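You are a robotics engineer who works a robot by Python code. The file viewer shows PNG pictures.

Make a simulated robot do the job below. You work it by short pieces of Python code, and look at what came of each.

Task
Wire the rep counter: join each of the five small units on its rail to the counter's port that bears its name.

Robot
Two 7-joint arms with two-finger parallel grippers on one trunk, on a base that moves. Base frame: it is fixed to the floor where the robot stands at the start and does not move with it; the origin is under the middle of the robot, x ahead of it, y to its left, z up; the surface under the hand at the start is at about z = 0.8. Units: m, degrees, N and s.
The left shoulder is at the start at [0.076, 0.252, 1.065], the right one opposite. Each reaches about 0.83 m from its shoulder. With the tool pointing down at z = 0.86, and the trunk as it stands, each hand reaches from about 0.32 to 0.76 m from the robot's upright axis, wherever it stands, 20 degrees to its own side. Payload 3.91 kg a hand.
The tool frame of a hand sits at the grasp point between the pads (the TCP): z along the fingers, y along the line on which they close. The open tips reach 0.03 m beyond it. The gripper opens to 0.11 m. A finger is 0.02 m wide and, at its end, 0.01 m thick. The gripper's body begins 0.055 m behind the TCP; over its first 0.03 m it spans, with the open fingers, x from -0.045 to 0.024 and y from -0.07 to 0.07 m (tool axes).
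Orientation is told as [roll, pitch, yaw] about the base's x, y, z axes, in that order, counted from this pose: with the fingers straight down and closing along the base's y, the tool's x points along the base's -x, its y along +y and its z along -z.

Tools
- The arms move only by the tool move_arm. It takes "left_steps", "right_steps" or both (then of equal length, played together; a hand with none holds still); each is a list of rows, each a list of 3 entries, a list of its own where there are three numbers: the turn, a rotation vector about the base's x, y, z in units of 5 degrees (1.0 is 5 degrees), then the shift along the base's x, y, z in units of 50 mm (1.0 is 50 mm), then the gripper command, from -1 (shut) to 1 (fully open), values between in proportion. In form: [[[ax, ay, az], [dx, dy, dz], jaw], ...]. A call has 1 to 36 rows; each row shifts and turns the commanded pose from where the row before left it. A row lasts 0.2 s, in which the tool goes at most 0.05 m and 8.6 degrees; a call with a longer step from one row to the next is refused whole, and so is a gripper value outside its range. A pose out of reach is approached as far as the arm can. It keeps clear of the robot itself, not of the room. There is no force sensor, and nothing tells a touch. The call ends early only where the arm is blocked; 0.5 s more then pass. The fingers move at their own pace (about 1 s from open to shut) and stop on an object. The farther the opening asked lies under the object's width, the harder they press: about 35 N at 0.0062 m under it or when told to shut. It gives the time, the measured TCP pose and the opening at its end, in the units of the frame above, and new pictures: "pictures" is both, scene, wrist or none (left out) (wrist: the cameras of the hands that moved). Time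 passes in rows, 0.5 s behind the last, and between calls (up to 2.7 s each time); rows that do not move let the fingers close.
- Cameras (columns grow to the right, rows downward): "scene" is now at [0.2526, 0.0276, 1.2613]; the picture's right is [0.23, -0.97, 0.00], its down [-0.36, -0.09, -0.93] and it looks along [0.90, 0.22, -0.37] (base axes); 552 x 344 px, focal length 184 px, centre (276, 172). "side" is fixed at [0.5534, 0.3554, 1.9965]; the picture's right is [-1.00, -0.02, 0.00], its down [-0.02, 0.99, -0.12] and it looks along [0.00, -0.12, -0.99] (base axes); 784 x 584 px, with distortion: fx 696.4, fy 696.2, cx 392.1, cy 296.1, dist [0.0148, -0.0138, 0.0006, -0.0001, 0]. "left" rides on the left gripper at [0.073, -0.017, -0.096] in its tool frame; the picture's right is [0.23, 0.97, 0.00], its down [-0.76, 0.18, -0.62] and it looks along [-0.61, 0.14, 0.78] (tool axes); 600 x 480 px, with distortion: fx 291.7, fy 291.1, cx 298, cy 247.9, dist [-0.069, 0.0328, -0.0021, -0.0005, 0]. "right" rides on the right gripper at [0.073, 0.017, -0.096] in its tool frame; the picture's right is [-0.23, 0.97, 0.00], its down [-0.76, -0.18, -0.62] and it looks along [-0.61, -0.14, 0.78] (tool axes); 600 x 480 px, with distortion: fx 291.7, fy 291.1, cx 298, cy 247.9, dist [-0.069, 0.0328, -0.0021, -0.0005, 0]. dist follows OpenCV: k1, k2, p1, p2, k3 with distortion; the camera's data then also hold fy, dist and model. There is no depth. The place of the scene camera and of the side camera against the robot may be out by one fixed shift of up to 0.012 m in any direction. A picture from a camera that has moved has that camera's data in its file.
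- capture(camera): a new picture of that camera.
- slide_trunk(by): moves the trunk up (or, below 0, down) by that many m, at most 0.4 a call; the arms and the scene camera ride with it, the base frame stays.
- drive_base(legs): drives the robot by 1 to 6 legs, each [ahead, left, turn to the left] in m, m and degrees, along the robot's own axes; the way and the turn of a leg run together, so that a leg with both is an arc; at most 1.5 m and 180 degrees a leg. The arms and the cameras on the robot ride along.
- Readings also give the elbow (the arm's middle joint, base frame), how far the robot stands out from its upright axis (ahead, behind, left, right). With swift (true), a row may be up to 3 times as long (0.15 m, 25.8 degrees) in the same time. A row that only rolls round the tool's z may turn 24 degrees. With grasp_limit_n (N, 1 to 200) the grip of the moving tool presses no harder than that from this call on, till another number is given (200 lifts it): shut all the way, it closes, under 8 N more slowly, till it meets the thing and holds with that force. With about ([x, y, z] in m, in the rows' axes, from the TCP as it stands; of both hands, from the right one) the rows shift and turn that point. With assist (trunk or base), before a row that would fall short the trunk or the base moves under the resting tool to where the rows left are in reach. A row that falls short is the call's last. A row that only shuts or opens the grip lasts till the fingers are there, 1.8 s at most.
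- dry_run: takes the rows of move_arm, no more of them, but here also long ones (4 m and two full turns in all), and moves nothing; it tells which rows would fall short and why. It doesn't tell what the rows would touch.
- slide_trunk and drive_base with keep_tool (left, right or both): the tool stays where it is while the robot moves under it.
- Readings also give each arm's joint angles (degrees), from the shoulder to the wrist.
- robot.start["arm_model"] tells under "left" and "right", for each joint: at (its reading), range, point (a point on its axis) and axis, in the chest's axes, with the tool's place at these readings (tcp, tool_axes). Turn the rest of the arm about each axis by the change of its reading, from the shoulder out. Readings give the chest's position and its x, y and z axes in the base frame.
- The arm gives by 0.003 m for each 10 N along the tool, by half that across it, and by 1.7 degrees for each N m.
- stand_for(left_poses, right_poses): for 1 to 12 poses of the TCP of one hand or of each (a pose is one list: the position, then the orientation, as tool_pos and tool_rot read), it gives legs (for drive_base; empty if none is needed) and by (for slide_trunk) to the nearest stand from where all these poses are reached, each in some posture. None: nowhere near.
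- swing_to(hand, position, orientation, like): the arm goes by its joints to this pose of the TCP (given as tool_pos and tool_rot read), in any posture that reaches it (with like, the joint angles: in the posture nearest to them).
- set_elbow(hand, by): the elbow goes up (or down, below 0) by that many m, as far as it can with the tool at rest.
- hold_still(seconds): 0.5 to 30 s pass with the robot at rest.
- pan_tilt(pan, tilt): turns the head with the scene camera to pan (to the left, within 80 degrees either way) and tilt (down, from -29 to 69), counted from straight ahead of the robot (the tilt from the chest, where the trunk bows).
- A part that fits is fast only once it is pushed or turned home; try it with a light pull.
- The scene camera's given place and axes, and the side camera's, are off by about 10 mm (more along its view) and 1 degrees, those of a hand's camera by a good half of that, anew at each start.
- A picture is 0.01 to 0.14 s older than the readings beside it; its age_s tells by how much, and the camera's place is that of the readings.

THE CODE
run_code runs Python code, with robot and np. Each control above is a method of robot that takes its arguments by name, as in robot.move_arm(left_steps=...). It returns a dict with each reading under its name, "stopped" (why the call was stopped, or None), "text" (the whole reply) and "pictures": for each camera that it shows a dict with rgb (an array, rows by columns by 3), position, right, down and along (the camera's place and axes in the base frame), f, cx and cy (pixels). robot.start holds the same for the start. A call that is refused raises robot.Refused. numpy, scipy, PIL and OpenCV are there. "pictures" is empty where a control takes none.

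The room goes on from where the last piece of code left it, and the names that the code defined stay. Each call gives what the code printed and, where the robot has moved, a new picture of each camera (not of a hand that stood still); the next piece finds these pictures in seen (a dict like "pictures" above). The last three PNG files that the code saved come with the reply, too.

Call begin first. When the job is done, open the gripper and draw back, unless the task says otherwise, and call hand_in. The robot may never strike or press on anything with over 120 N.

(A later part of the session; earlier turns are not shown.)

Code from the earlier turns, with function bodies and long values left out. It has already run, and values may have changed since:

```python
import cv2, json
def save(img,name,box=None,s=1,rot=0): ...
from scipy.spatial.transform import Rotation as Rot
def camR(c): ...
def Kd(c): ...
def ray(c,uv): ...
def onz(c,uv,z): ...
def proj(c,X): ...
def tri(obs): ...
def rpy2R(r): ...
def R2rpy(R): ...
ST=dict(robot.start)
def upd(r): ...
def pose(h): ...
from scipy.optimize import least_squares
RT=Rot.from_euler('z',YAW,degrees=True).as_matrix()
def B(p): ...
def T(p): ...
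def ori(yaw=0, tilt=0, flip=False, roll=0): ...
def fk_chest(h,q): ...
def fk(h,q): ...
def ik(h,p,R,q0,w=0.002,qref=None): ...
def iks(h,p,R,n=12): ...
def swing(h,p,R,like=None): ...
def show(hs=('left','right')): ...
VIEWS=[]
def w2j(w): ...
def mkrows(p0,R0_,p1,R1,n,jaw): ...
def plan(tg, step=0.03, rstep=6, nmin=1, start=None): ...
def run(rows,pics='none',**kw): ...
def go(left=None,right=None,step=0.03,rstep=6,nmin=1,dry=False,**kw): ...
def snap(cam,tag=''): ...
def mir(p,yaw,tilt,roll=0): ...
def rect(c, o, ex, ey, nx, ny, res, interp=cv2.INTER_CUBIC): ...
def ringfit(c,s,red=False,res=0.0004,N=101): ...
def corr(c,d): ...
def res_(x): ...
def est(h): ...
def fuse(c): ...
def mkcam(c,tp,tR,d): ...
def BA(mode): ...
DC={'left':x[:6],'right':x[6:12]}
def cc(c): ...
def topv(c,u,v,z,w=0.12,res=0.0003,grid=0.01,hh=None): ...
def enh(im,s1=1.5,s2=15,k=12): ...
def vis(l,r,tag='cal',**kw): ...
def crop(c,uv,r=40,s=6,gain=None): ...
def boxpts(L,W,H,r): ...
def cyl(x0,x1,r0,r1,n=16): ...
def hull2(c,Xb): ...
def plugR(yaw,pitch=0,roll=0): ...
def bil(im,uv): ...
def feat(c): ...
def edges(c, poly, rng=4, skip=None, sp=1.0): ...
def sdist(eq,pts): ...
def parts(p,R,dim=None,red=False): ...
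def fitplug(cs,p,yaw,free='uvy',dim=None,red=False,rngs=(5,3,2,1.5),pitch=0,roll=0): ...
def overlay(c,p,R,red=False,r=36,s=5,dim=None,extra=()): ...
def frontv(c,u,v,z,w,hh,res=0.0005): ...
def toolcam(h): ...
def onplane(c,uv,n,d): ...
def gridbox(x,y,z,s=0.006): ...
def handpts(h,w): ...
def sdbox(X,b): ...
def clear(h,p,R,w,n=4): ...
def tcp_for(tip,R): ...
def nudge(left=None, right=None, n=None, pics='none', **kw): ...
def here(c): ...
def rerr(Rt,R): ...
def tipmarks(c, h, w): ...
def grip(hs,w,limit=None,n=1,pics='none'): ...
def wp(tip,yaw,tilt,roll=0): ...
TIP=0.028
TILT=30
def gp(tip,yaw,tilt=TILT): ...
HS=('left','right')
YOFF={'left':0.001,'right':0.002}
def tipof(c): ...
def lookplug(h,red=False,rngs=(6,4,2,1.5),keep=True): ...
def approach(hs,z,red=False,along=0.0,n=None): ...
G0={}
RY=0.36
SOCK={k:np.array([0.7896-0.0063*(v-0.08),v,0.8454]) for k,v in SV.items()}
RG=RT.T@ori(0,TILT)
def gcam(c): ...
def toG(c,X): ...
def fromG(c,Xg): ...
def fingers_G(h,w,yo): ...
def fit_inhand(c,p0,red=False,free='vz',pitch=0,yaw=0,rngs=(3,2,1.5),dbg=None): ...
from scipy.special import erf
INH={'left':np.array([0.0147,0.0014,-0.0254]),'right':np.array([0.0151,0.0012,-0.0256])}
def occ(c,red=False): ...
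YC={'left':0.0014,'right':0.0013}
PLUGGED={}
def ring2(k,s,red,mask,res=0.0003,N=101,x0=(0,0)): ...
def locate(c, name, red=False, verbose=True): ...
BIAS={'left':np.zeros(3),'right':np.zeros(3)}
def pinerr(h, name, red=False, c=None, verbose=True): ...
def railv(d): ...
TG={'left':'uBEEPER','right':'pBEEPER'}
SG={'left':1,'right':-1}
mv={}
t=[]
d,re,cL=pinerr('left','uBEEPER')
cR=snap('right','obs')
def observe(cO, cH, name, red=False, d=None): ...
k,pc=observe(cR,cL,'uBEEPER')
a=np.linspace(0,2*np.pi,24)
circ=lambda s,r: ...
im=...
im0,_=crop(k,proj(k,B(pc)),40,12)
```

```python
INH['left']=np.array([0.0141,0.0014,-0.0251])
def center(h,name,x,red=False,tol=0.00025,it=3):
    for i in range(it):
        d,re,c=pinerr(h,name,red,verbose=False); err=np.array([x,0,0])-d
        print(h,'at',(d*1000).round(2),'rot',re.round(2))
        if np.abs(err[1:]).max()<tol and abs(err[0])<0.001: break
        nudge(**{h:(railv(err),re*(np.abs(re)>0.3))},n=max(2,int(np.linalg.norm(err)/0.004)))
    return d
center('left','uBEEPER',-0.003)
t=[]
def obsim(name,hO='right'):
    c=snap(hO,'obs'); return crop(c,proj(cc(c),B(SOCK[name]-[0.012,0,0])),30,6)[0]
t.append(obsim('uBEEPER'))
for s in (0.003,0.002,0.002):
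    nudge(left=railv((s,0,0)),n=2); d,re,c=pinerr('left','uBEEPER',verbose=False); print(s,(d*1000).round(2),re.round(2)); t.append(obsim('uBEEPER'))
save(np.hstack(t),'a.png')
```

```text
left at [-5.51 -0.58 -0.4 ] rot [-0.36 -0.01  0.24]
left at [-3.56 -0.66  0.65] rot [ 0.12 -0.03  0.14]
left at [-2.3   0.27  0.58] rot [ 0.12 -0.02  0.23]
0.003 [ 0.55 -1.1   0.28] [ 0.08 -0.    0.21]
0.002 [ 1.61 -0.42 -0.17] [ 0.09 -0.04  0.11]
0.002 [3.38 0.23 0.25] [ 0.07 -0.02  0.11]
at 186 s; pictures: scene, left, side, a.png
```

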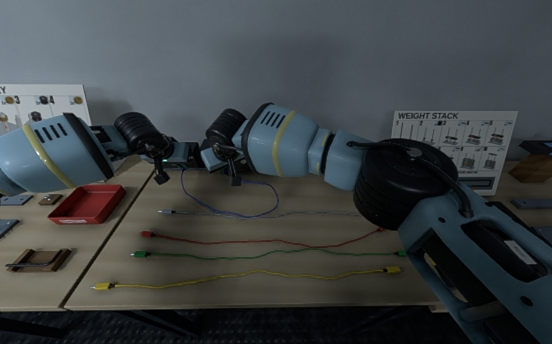

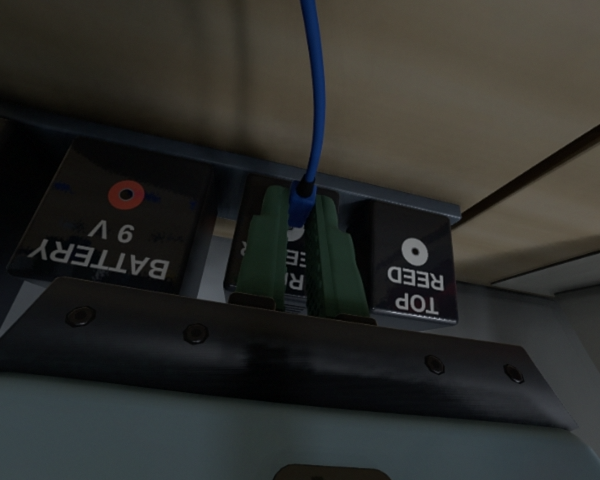

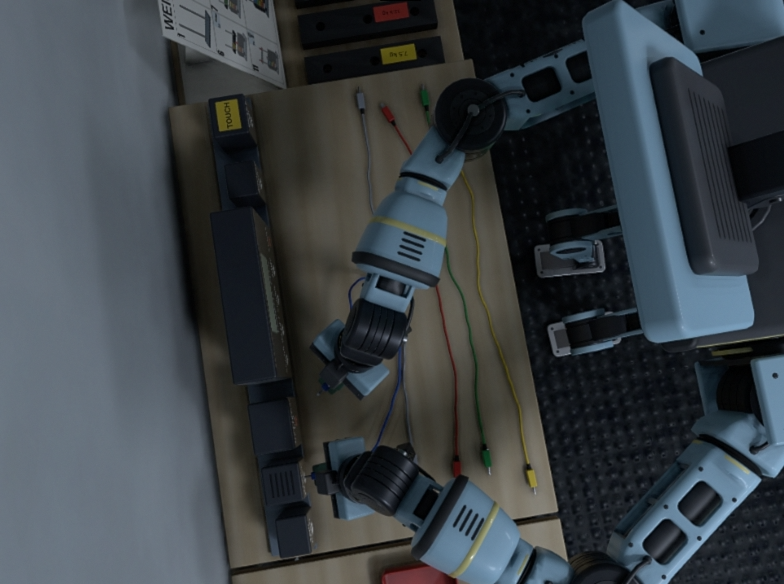

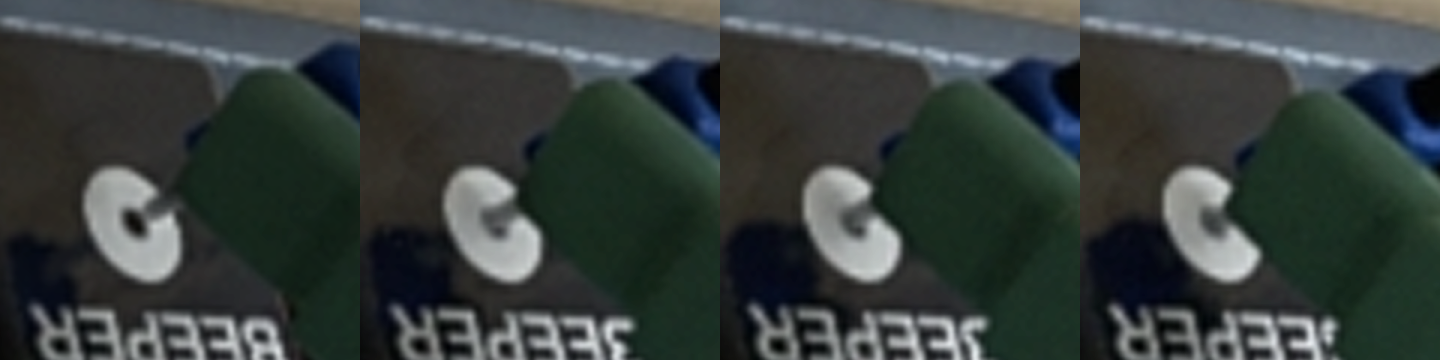

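```python
t=[]
for s in (0.003,0.003,0.003):
    nudge(left=railv((s,0,0)),n=2); d,re,c=pinerr('left','uBEEPER',verbose=False); print(s,(d*1000).round(2),re.round(2),fit_inhand(c,INH['left'],free='vzp')[0]); t.append(obsim('uBEEPER'))
save(np.hstack(t),'a.png')
```

```text
0.003 [6.38 0.2  0.21] [0.04 0.02 0.06] [ 0.0141  0.0013 -0.0254  0.     -2.2323  0.    ]
0.003 [7.72 0.27 0.28] [ 0.1  -0.2   0.12] [ 0.0141  0.0013 -0.0253  0.     -3.0098  0.    ]
0.003 [9.15 0.38 0.29] [ 0.06 -0.53  0.18] [ 0.0141  0.0013 -0.0253  0.     -2.934   0.    ]
at 188 s; pictures: scene, left, side, a.png
```

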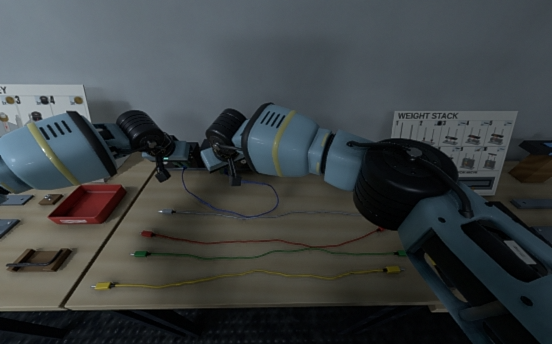

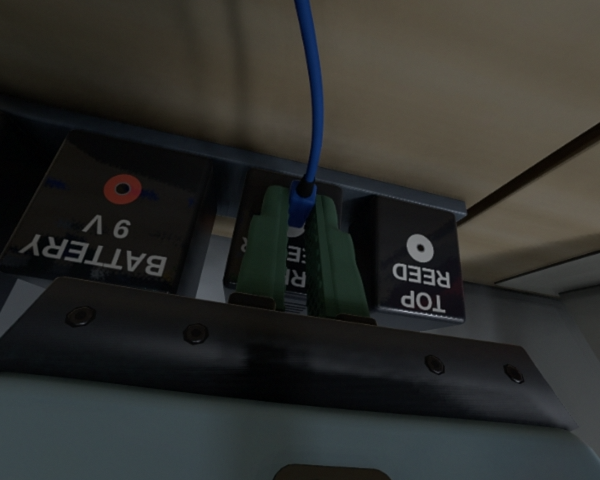

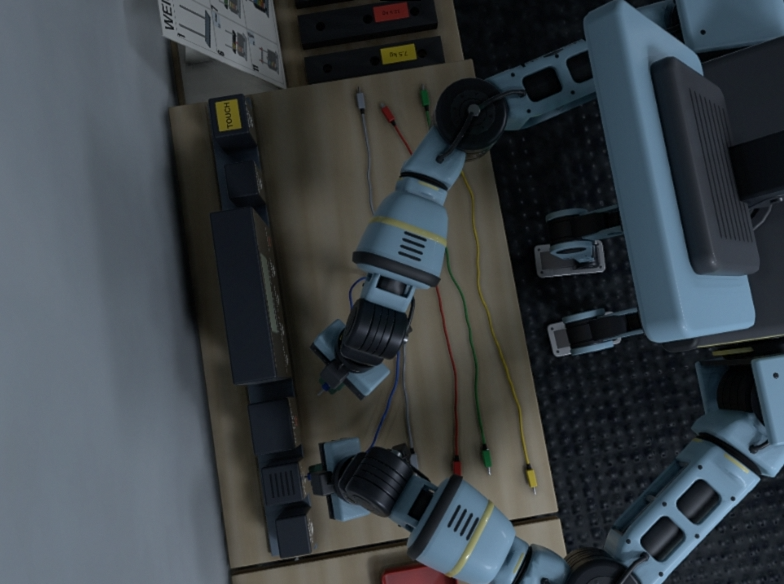

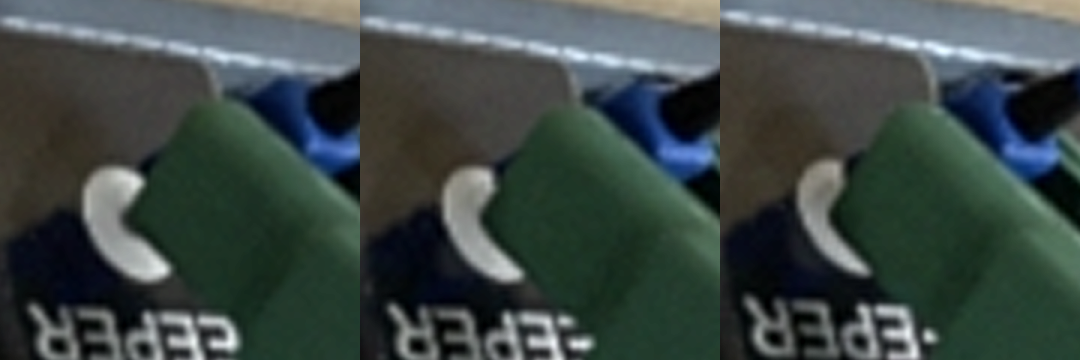

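```python
def state(h,name,red=False,lab=''):
    d,re,c=pinerr(h,name,red,verbose=False); v,e,im=fit_inhand(c,INH[h],red,free='vzp')
    print(lab,h,'hand',(d*1000).round(2),'rot',re.round(2),'inhand',((v[:3]-INH[h])*1000).round(2),'pitch %.1f'%v[4],'read',here(c)[0]); return im
t=[state('left','uBEEPER')]
nudge(left=(0,0,-0.001),n=2); t.append(state('left','uBEEPER',lab='down1'))
o=[obsim('uBEEPER')]
save(np.hstack(t),'a.png');save(np.hstack(o),'b.png')
```

```text
left hand [9.15 0.38 0.29] rot [ 0.06 -0.53  0.18] inhand [ 0.   -0.03 -0.6 ] pitch -1.1 read [0.7556 0.37   0.8718]
down1 left hand [9.41 0.31 0.29] rot [ 0.   -0.37  0.06] inhand [ 0.   -0.08 -0.2 ] pitch -3.0 read [0.7548 0.3698 0.8718]
at 189 s; pictures: scene, side, a.png, b.png
```

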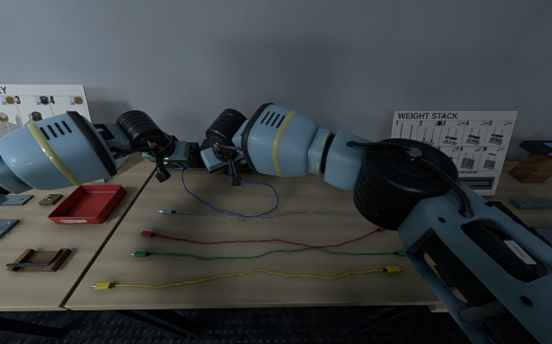

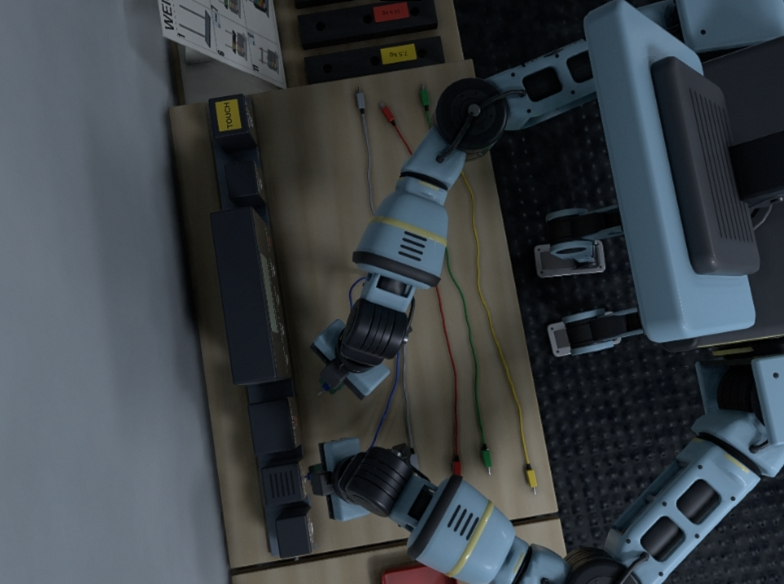

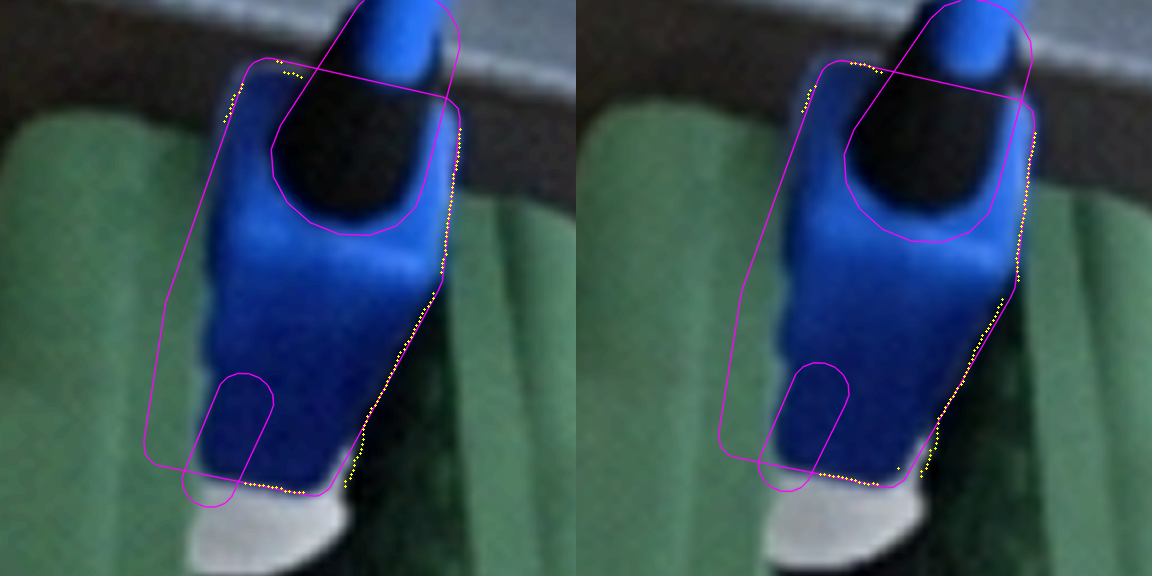

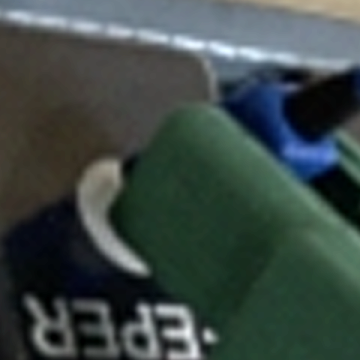

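```python
t=[];o=[]
for i in range(2):
    nudge(left=railv((0.002,0,0)),n=2); t.append(state('left','uBEEPER',lab='+2')); o.append(obsim('uBEEPER'))
save(np.hstack(t),'a.png');save(np.hstack(o),'b.png')
```

```text
+2 left hand [10.09  0.29  0.25] rot [ 0.05 -0.49  0.12] inhand [ 0.   -0.09 -0.23] pitch -3.1 read [0.7558 0.3694 0.8714]
+2 left hand [14.13  0.34  0.21] rot [-0.03 -0.42 -0.01] inhand [ 0.   -0.08 -0.26] pitch -3.0 read [0.7603 0.3699 0.871 ]
at 190 s; pictures: scene, left, side, a.png, b.png
```

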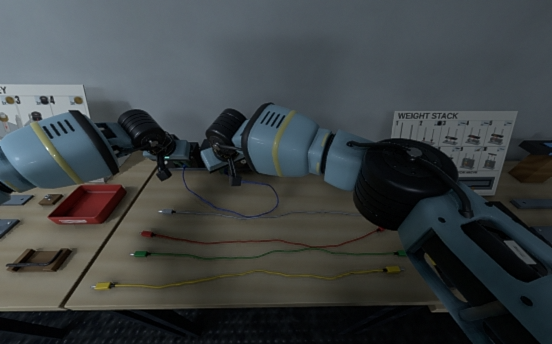

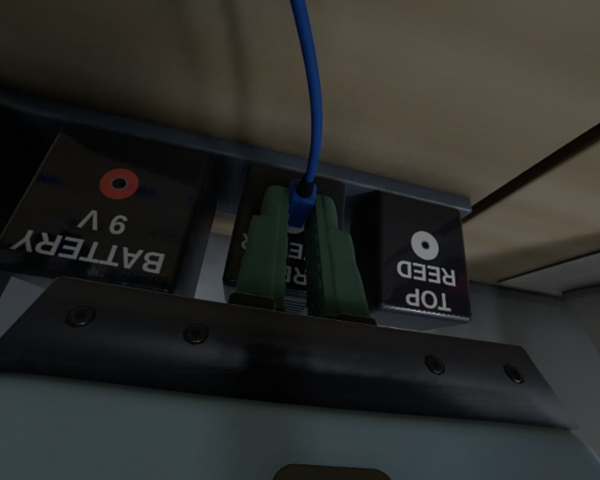

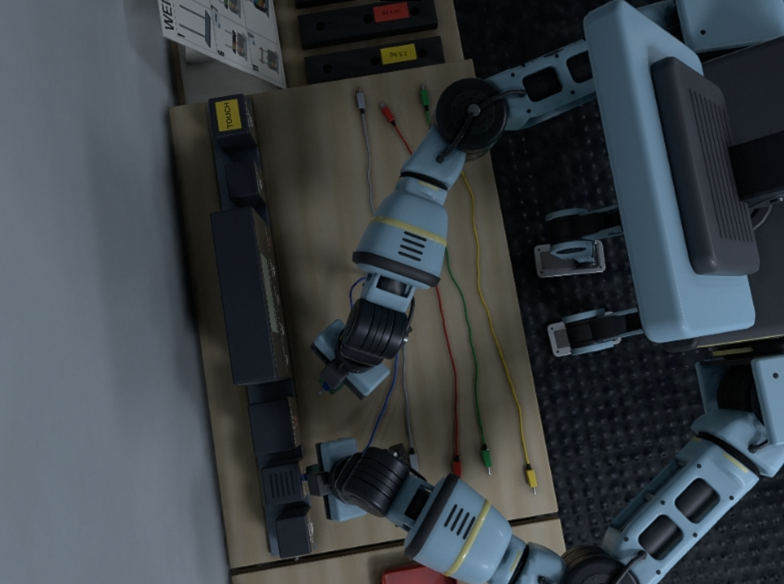

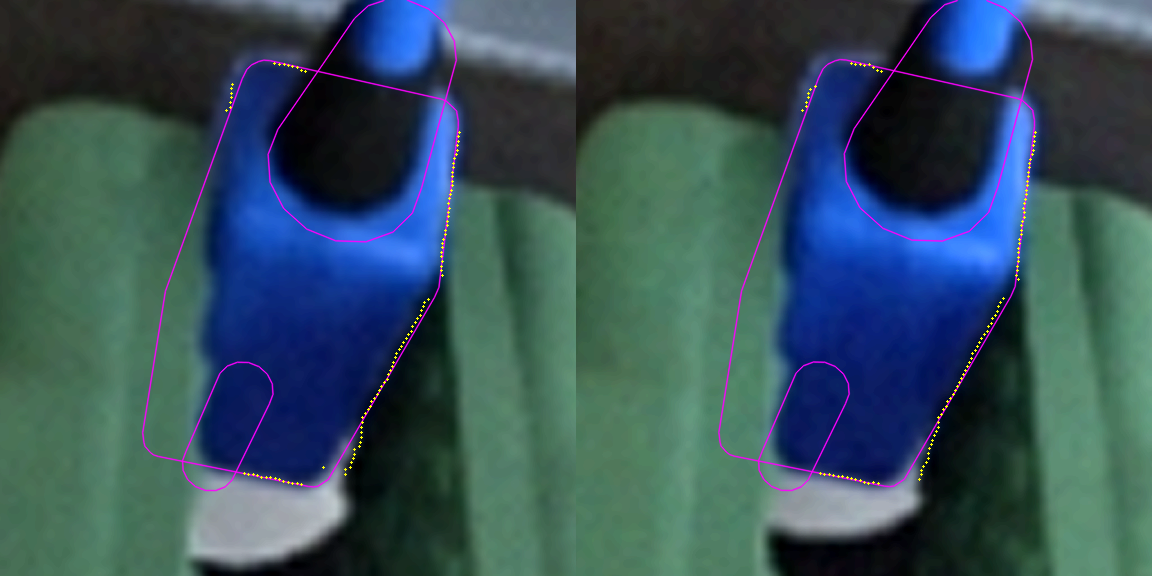

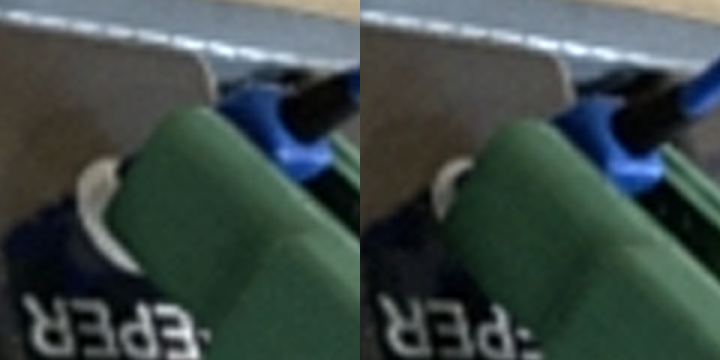

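```python
nudge(left=railv((-0.0035,0,0)),n=2); t=[state('left','uBEEPER',lab='relaxed')]
grip(['left'],0,limit=2.5,n=2)
nudge(left=railv((-0.003,0,0)),n=3); d,re,c=pinerr('left','uBEEPER',verbose=False); print('pulled',(d*1000).round(2),ST['left_width'])
t.append(crop(c,(300,207),32,9)[0])
grip(['left'],0.026,limit=200,n=2)
c=snap('left'); t.append(crop(c,(300,207),32,9)[0])
nudge(left=(-0.01,0,0.05),n=5)
PLUGGED['uBEEPER']='blue'
save(np.hstack(t),'a.png')
def seat(c,name,red=False,s=9):
    # fit depth of a plugged plug (0 = flush) in picture c
    k=cc(c)
    if c['cam'] in HS:
        e,ob=locate(c,name,red,False); k['position']=k['position']+B(e)
    p0=SOCK[name]+railv((-0.014,0,0))
    v,e=fitplug([k],p0,RY,'uv',red=red,rngs=(3,2,1.5))
    print(name,'seat offset mm',((v[:3]-p0)*1000).round(2),'e %.2f'%e)
    return overlay(k,p0,plugR(RY),red,r=28,s=s)
save(np.hstack([seat(snap('right'),'uBEEPER'),seat(snap('left'),'uBEEPER')]),'b.png')
```

```text
relaxed left hand [14.11  0.28  0.27] rot [0.08 0.   0.19] inhand [ 0.   -0.08 -0.25] pitch -3.0 read [0.7594 0.3692 0.8707]
pulled [12.56  0.3  -0.55] 0.0117
uBEEPER seat offset mm [-1.08 -0.25  0.  ] e 0.16
uBEEPER seat offset mm [-1.07  0.1   0.  ] e 0.14
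at 195 s; pictures: scene, left, side, a.png, b.png
```

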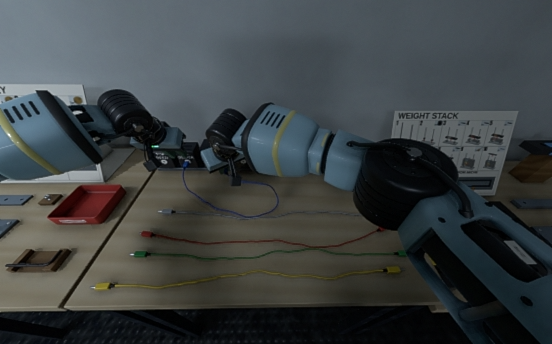

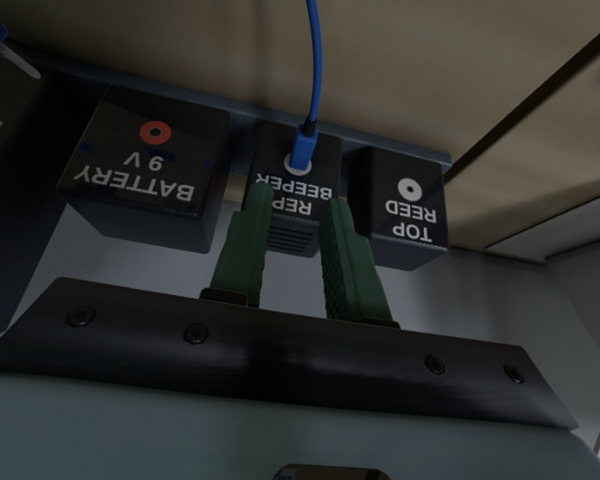

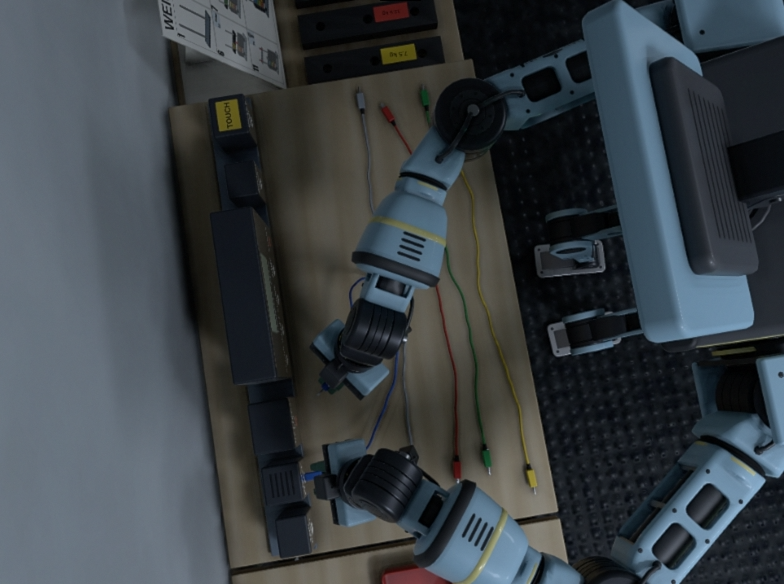

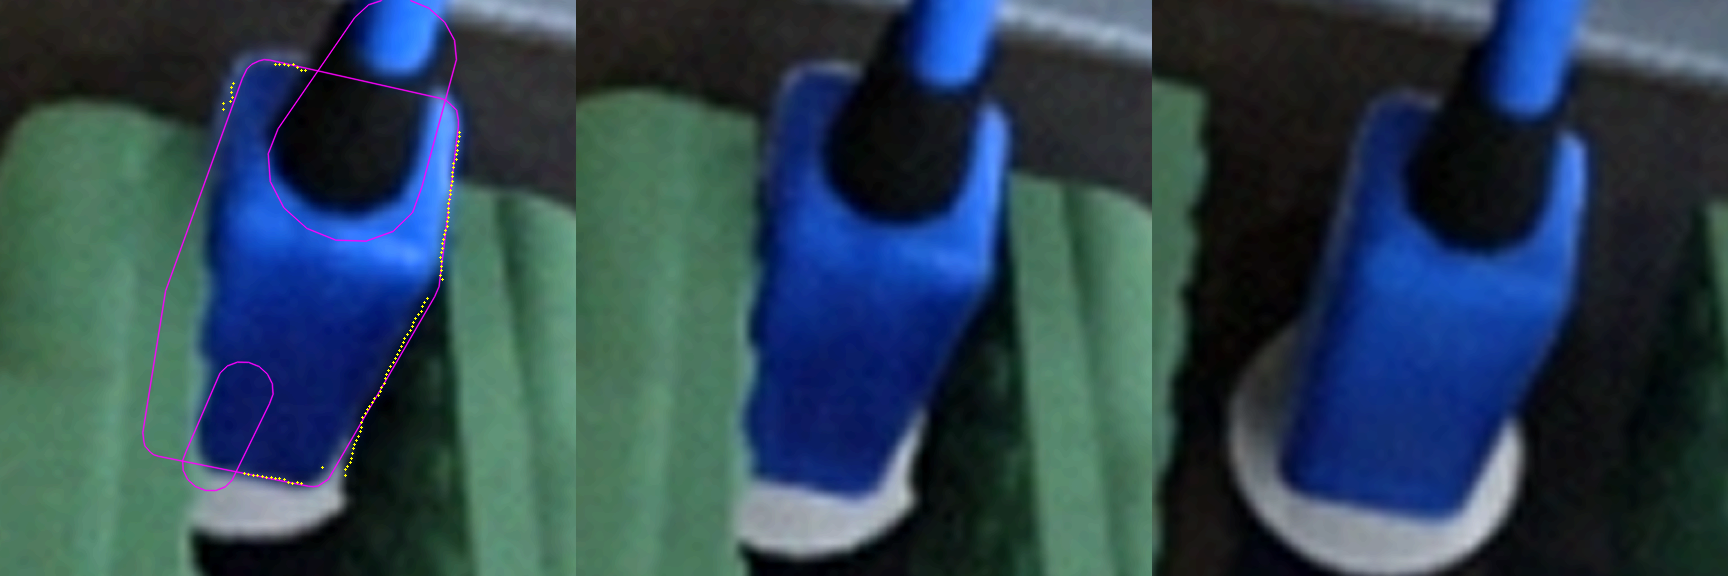

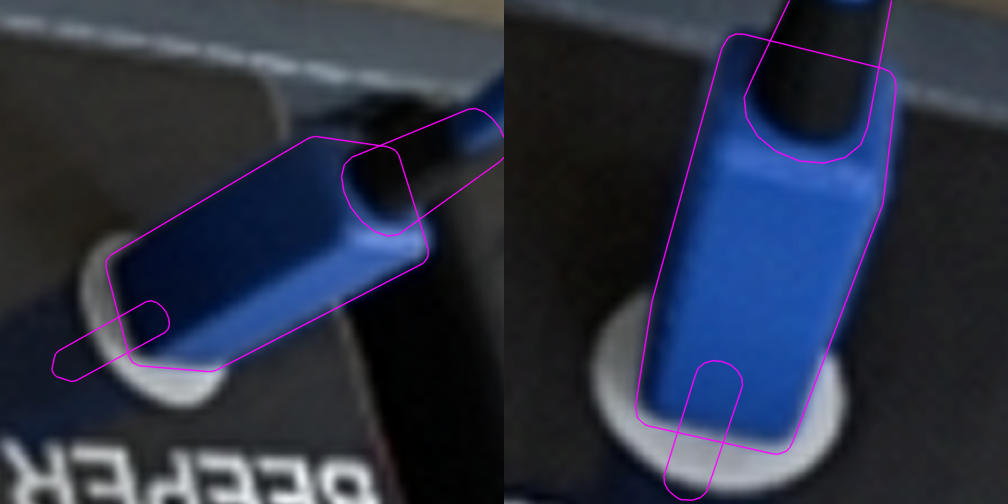

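```python
go(right=gp((0.735,0.08,0.85),RY),step=0.015,rstep=4)
go(left=[gp((0.72,0.36,0.90),-10),gp((0.725,0.225,0.875),-35)])
INH['right']=np.array([0.0140,0.0012,-0.0250])
center('right','pBEEPER',-0.005,it=2)
def obscheck(h,name,red=False):
    hO='left' if h=='right' else 'right'
    cH=snap(h); cO=snap(hO,'obs'); k,pc=observe(cO,cH,name,red)
    im=overlay(k,pc,plugR(RY),red,r=45,s=11,extra=[circ(SOCK[name],0.009),circ(SOCK[name],0.0023)])
    im0,_=crop(k,proj(k,B(pc)),45,11)
    save(np.vstack([im0[220:800],im[220:800]]),'a.png')
obscheck('right','pBEEPER')
```

```text
off left [-0.8 -3.9 -1.2] [0.06 0.08 0.1 ]
right at [-26.92   0.16   3.82] rot [-0.02  0.08  0.26]
right at [-4.29  0.61 -0.31] rot [-0.08  0.05  0.22]
obs ring (array([ 0.    , -1.2341, -1.269 ]), np.float64(0.8127512427226122), np.float64(0.0691924484140611))
at 201 s; pictures: scene, right, left, side, a.png
```

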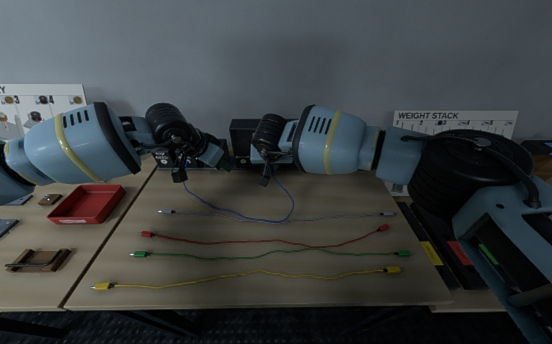

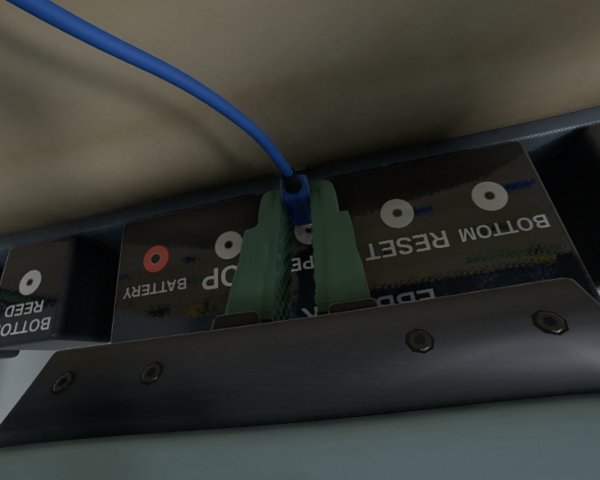

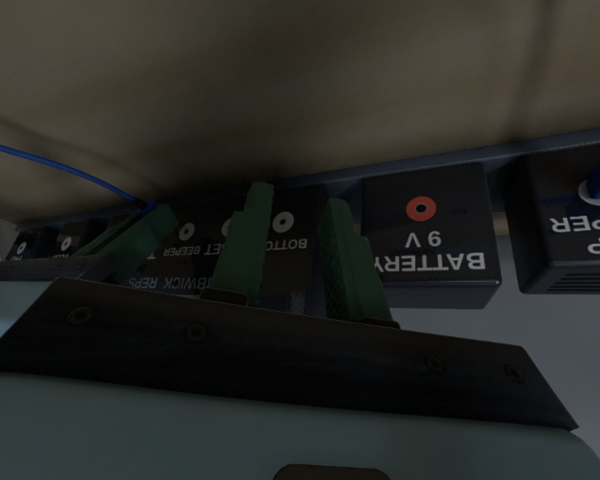

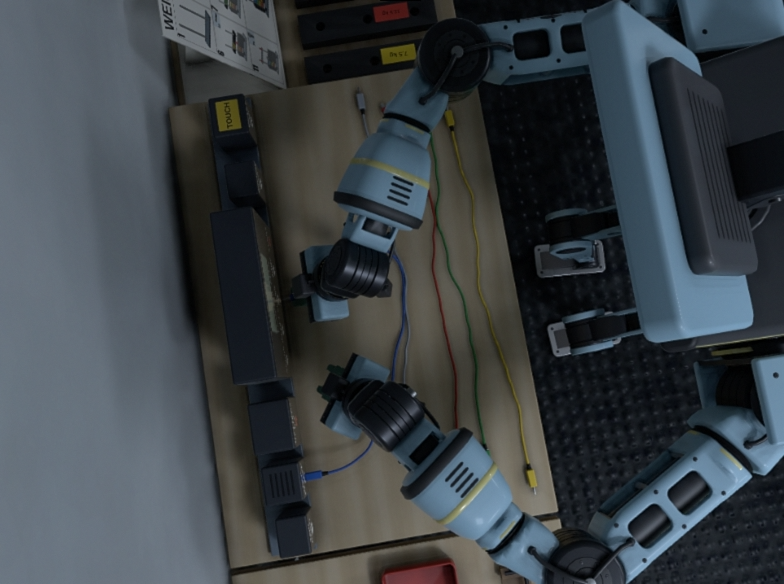

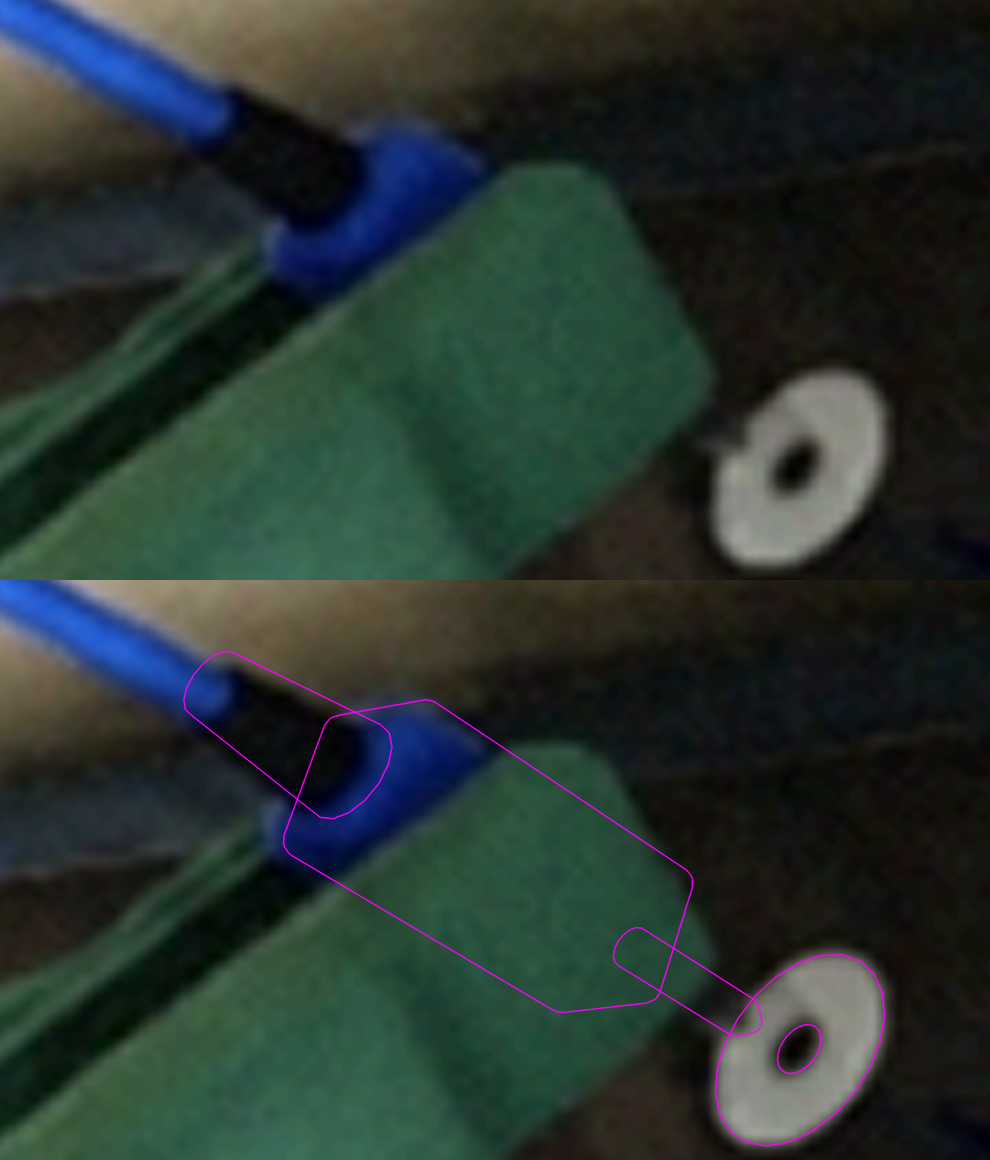

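```python
INH['right']=np.array([0.0123,0.0013,-0.0241])
center('right','pBEEPER',-0.002,it=4,tol=0.0003)
def feed(h,name,steps,red=False,obs=None):
    o=[]
    d,_,_=pinerr(h,name,red,verbose=False); cmd=d[0]
    for s in steps:
        nudge(**{h:railv((s,0,0))},n=2); cmd+=s
        d,re,c=pinerr(h,name,red,verbose=False); print(h,'cmd %.1f'%(cmd*1000),(d*1000).round(2),re.round(2))
        o.append(obsim(name,obs) if obs else crop(c,(300,215),30,6)[0])
    save(np.hstack(o),'a.png'); return d,cmd
feed('right','pBEEPER',(0.002,0.002,0.003),obs='left')
```

```text
right at [-6.66  0.13  1.32] rot [0.01 0.08 0.27]
right at [-2.83  1.14 -1.09] rot [0.04 0.06 0.29]
right at [-2.02 -0.38  0.28] rot [-0.03  0.08  0.27]
right at [-1.95 -0.4   0.33] rot [-0.03  0.09  0.29]
right cmd 0.0 [-0.07 -0.92 -0.64] [-0.06  0.06  0.28]
right cmd 2.0 [ 1.67 -0.52  0.08] [-0.03  0.02  0.26]
right cmd 5.0 [ 3.72 -0.51  0.04] [-0.04 -0.18  0.3 ]
at 205 s; pictures: scene, right, side, a.png
```

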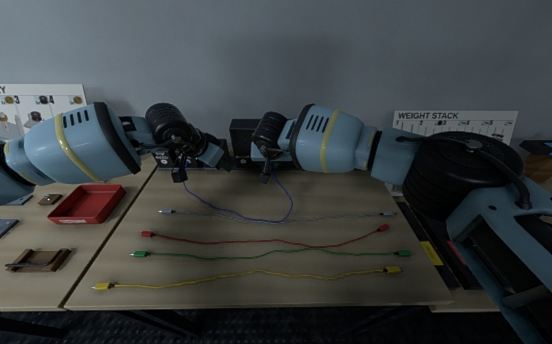

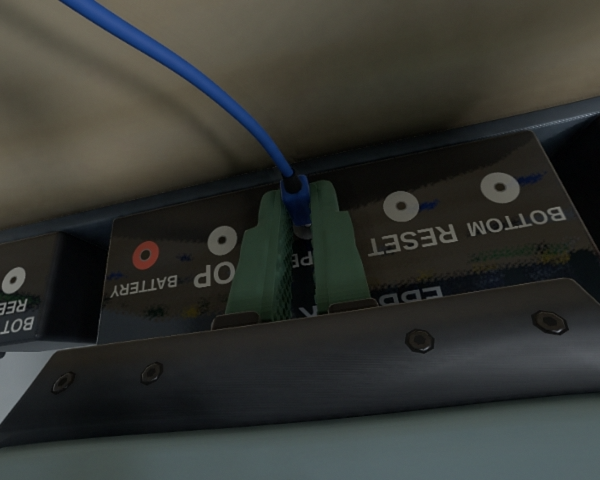

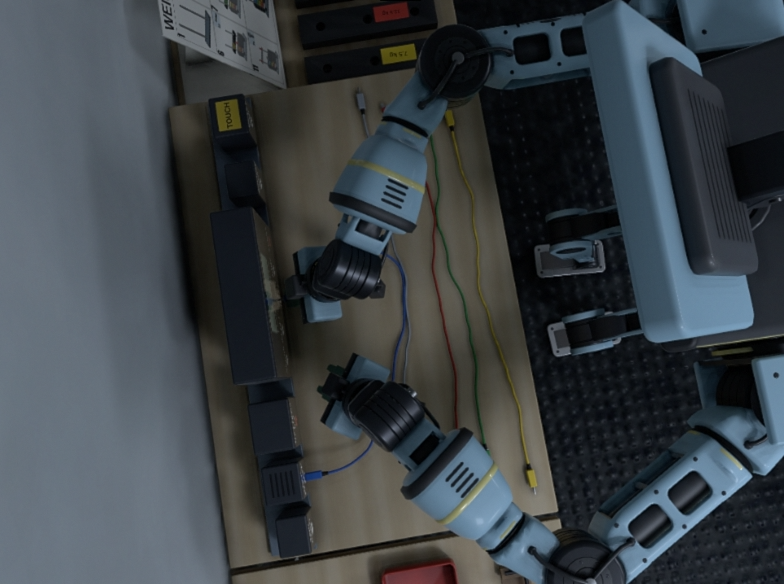

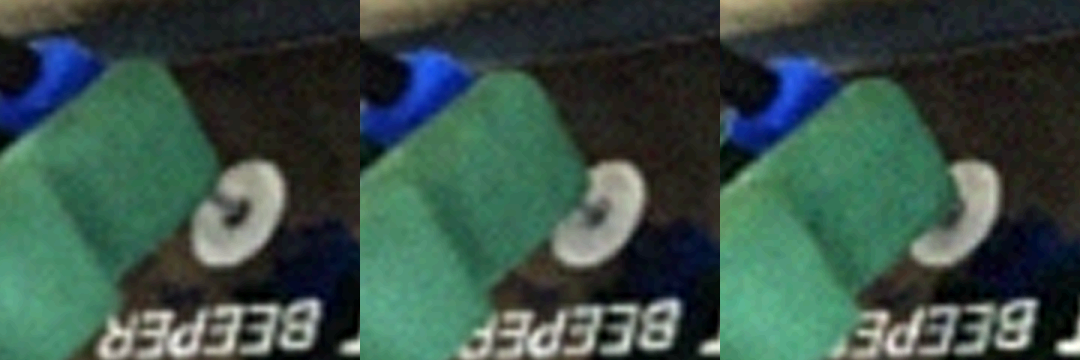

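```python
def pushhome(h,name,cmd,red=False,step=0.002,obs=None,maxover=0.009):
    full=0.0095 if red else 0.014; o=[]
    for i in range(12):
        nudge(**{h:railv((step,0,0))},n=2); cmd+=step
        d,re,c=pinerr(h,name,red,verbose=False); print(h,'cmd %.1f'%(cmd*1000),(d*1000).round(2),re.round(2))
        o.append(crop(c,(300,212),32,5)[0])
        if d[0]>full-0.0012 and cmd-d[0]>0.003: break
        if cmd-d[0]>maxover: print('over limit'); break
    save(np.hstack(o[-4:]),'a.png'); return d,cmd
d,cmd=pushhome('right','pBEEPER',0.005)
save(obsim('pBEEPER','left'),'b.png')
```

```text
right cmd 7.0 [ 6.45 -0.55  0.04] [-0.   -0.27  0.22]
right cmd 9.0 [ 7.3  -0.56  0.04] [ 0.1  -0.26  0.33]
right cmd 11.0 [ 8.68 -0.49  0.05] [ 0.14 -0.47  0.46]
right cmd 13.0 [ 9.03 -0.47  0.06] [ 0.21 -0.5   0.5 ]
right cmd 15.0 [11.43 -0.51  0.01] [ 0.21 -0.55  0.45]
right cmd 17.0 [13.68 -0.53  0.01] [ 0.23 -0.56  0.47]
at 209 s; pictures: scene, right, side, a.png, b.png
```

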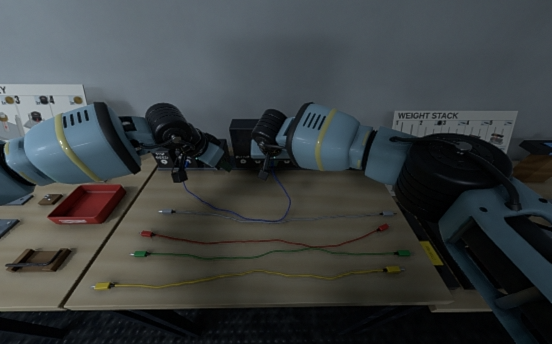

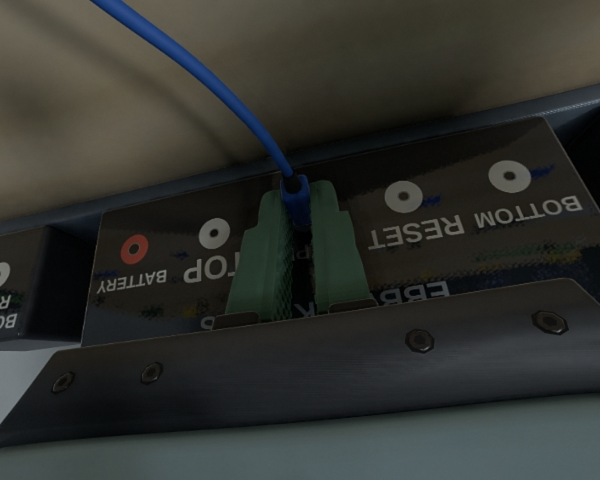

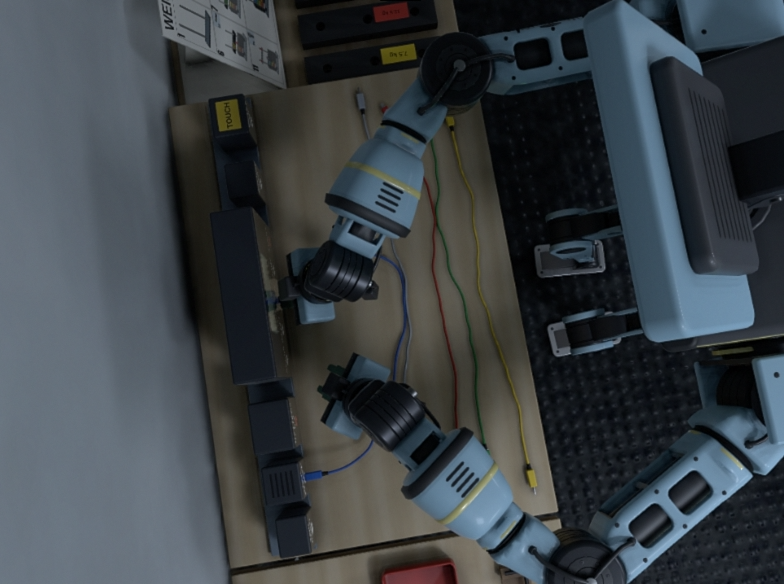

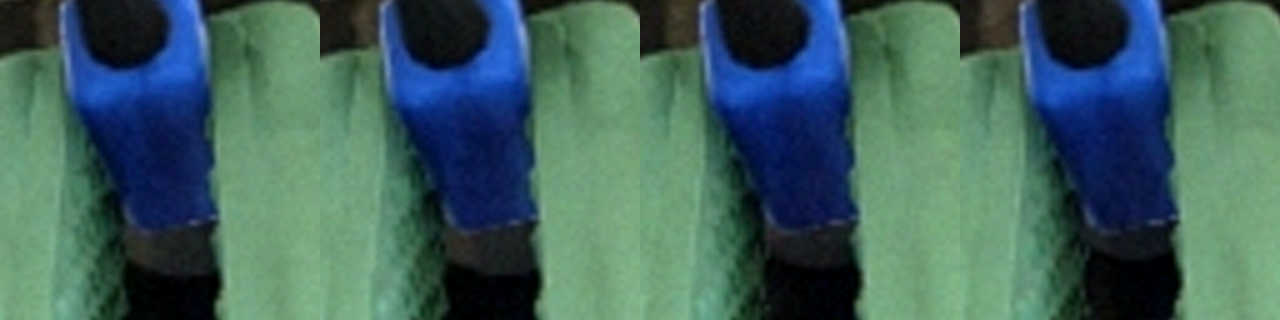

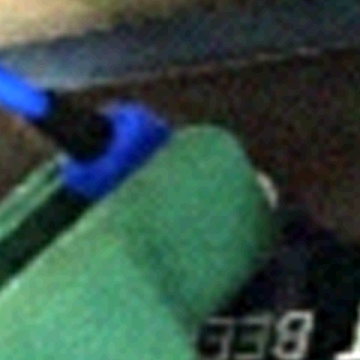

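```python
o=[]
for s in (0.0015,0.0015):
    nudge(right=railv((s,0,0)),n=2); cmd+=s
    d,re,c=pinerr('right','pBEEPER',verbose=False); print('cmd %.1f'%(cmd*1000),(d*1000).round(2),re.round(2)); o.append(crop(c,(300,212),32,8)[0])
save(np.hstack(o),'a.png')
```

```text
cmd 18.5 [13.71 -0.52 -0.  ] [ 0.26 -0.67  0.46]
cmd 20.0 [13.72 -0.48 -0.04] [ 0.19 -0.91  0.31]
at 210 s; pictures: scene, side, a.png
```

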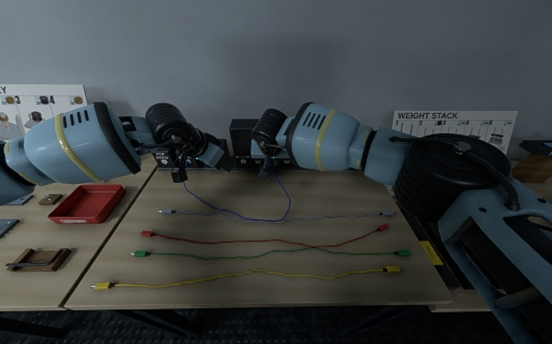

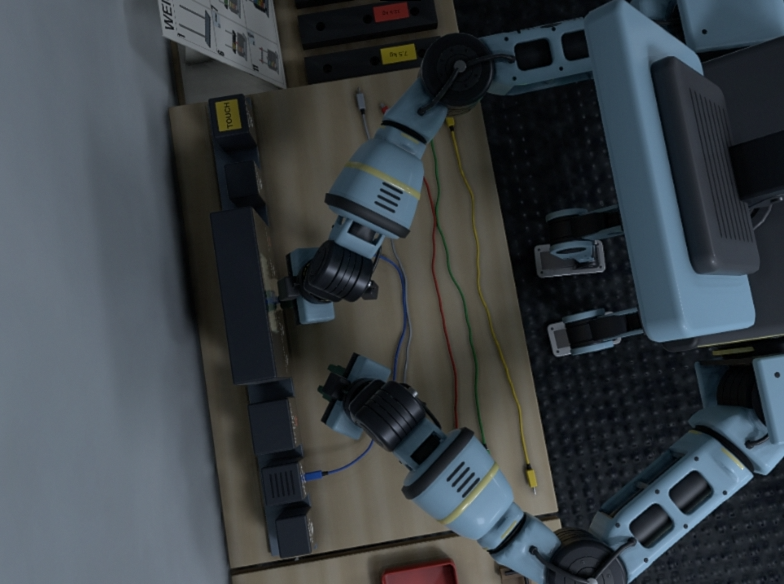

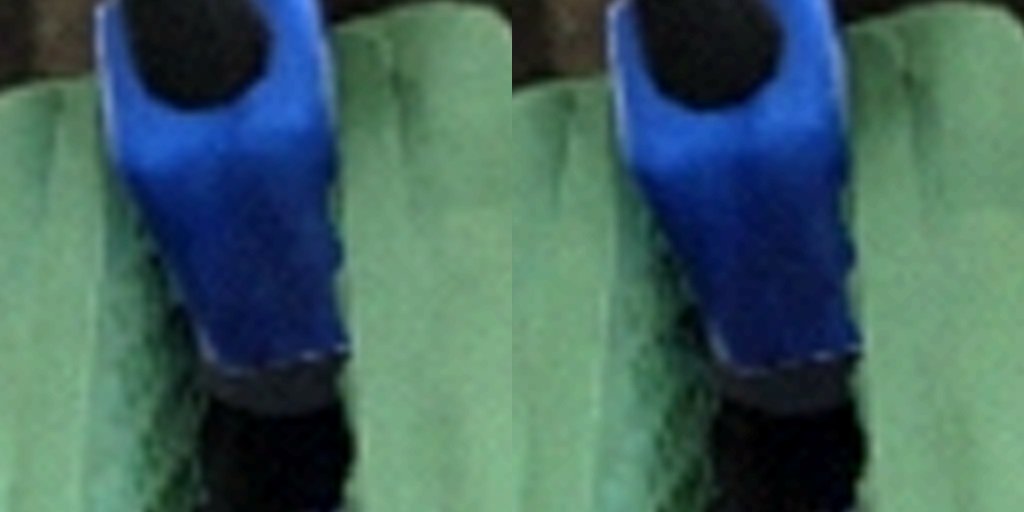

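```python
nudge(right=railv((-0.006,0,0)),n=3); d,re,c=pinerr('right','pBEEPER',verbose=False); print((d*1000).round(2),re.round(2))
grip(['right'],0.026,n=2); d,re,c=pinerr('right','pBEEPER',verbose=False); print('open',(d*1000).round(2),re.round(2))
PLUGGED['pBEEPER']='blue'
t=[seat(c,'pBEEPER')]
grip(['right'],0,limit=2.5,n=2)
nudge(right=railv((-0.004,0,0)),n=3); d,re,c=pinerr('right','pBEEPER',verbose=False); print('pulled',(d*1000).round(2),ST['right_width'])
grip(['right'],0.026,limit=200,n=2); d,re,c=pinerr('right','pBEEPER',verbose=False); print('open',(d*1000).round(2),re.round(2))
t.append(seat(c,'pBEEPER'))
nudge(right=(-0.01,0,0.05),n=5)
t2=[seat(snap('right'),'pBEEPER'),seat(snap('left'),'pBEEPER')]
save(np.vstack([np.hstack(t),np.hstack(t2)]),'a.png')
```

```text
[13.73 -0.52  0.05] [-0.02 -0.1   0.29]
open [13.58 -0.46  0.19] [-0.03 -0.01  0.24]
pBEEPER seat offset mm [-0.87  0.47  0.  ] e 0.56
pulled [12.63 -0.63  0.22] 0.012
open [10.13 -0.78  0.21] [-0.21  0.31  0.12]
pBEEPER seat offset mm [-1.17  0.46  0.  ] e 0.32
pBEEPER seat offset mm [-0.87 -0.03  0.  ] e 0.57
pBEEPER seat offset mm [-0.92  0.27  0.  ] e 0.26
at 217 s; pictures: scene, right, side, a.png
```

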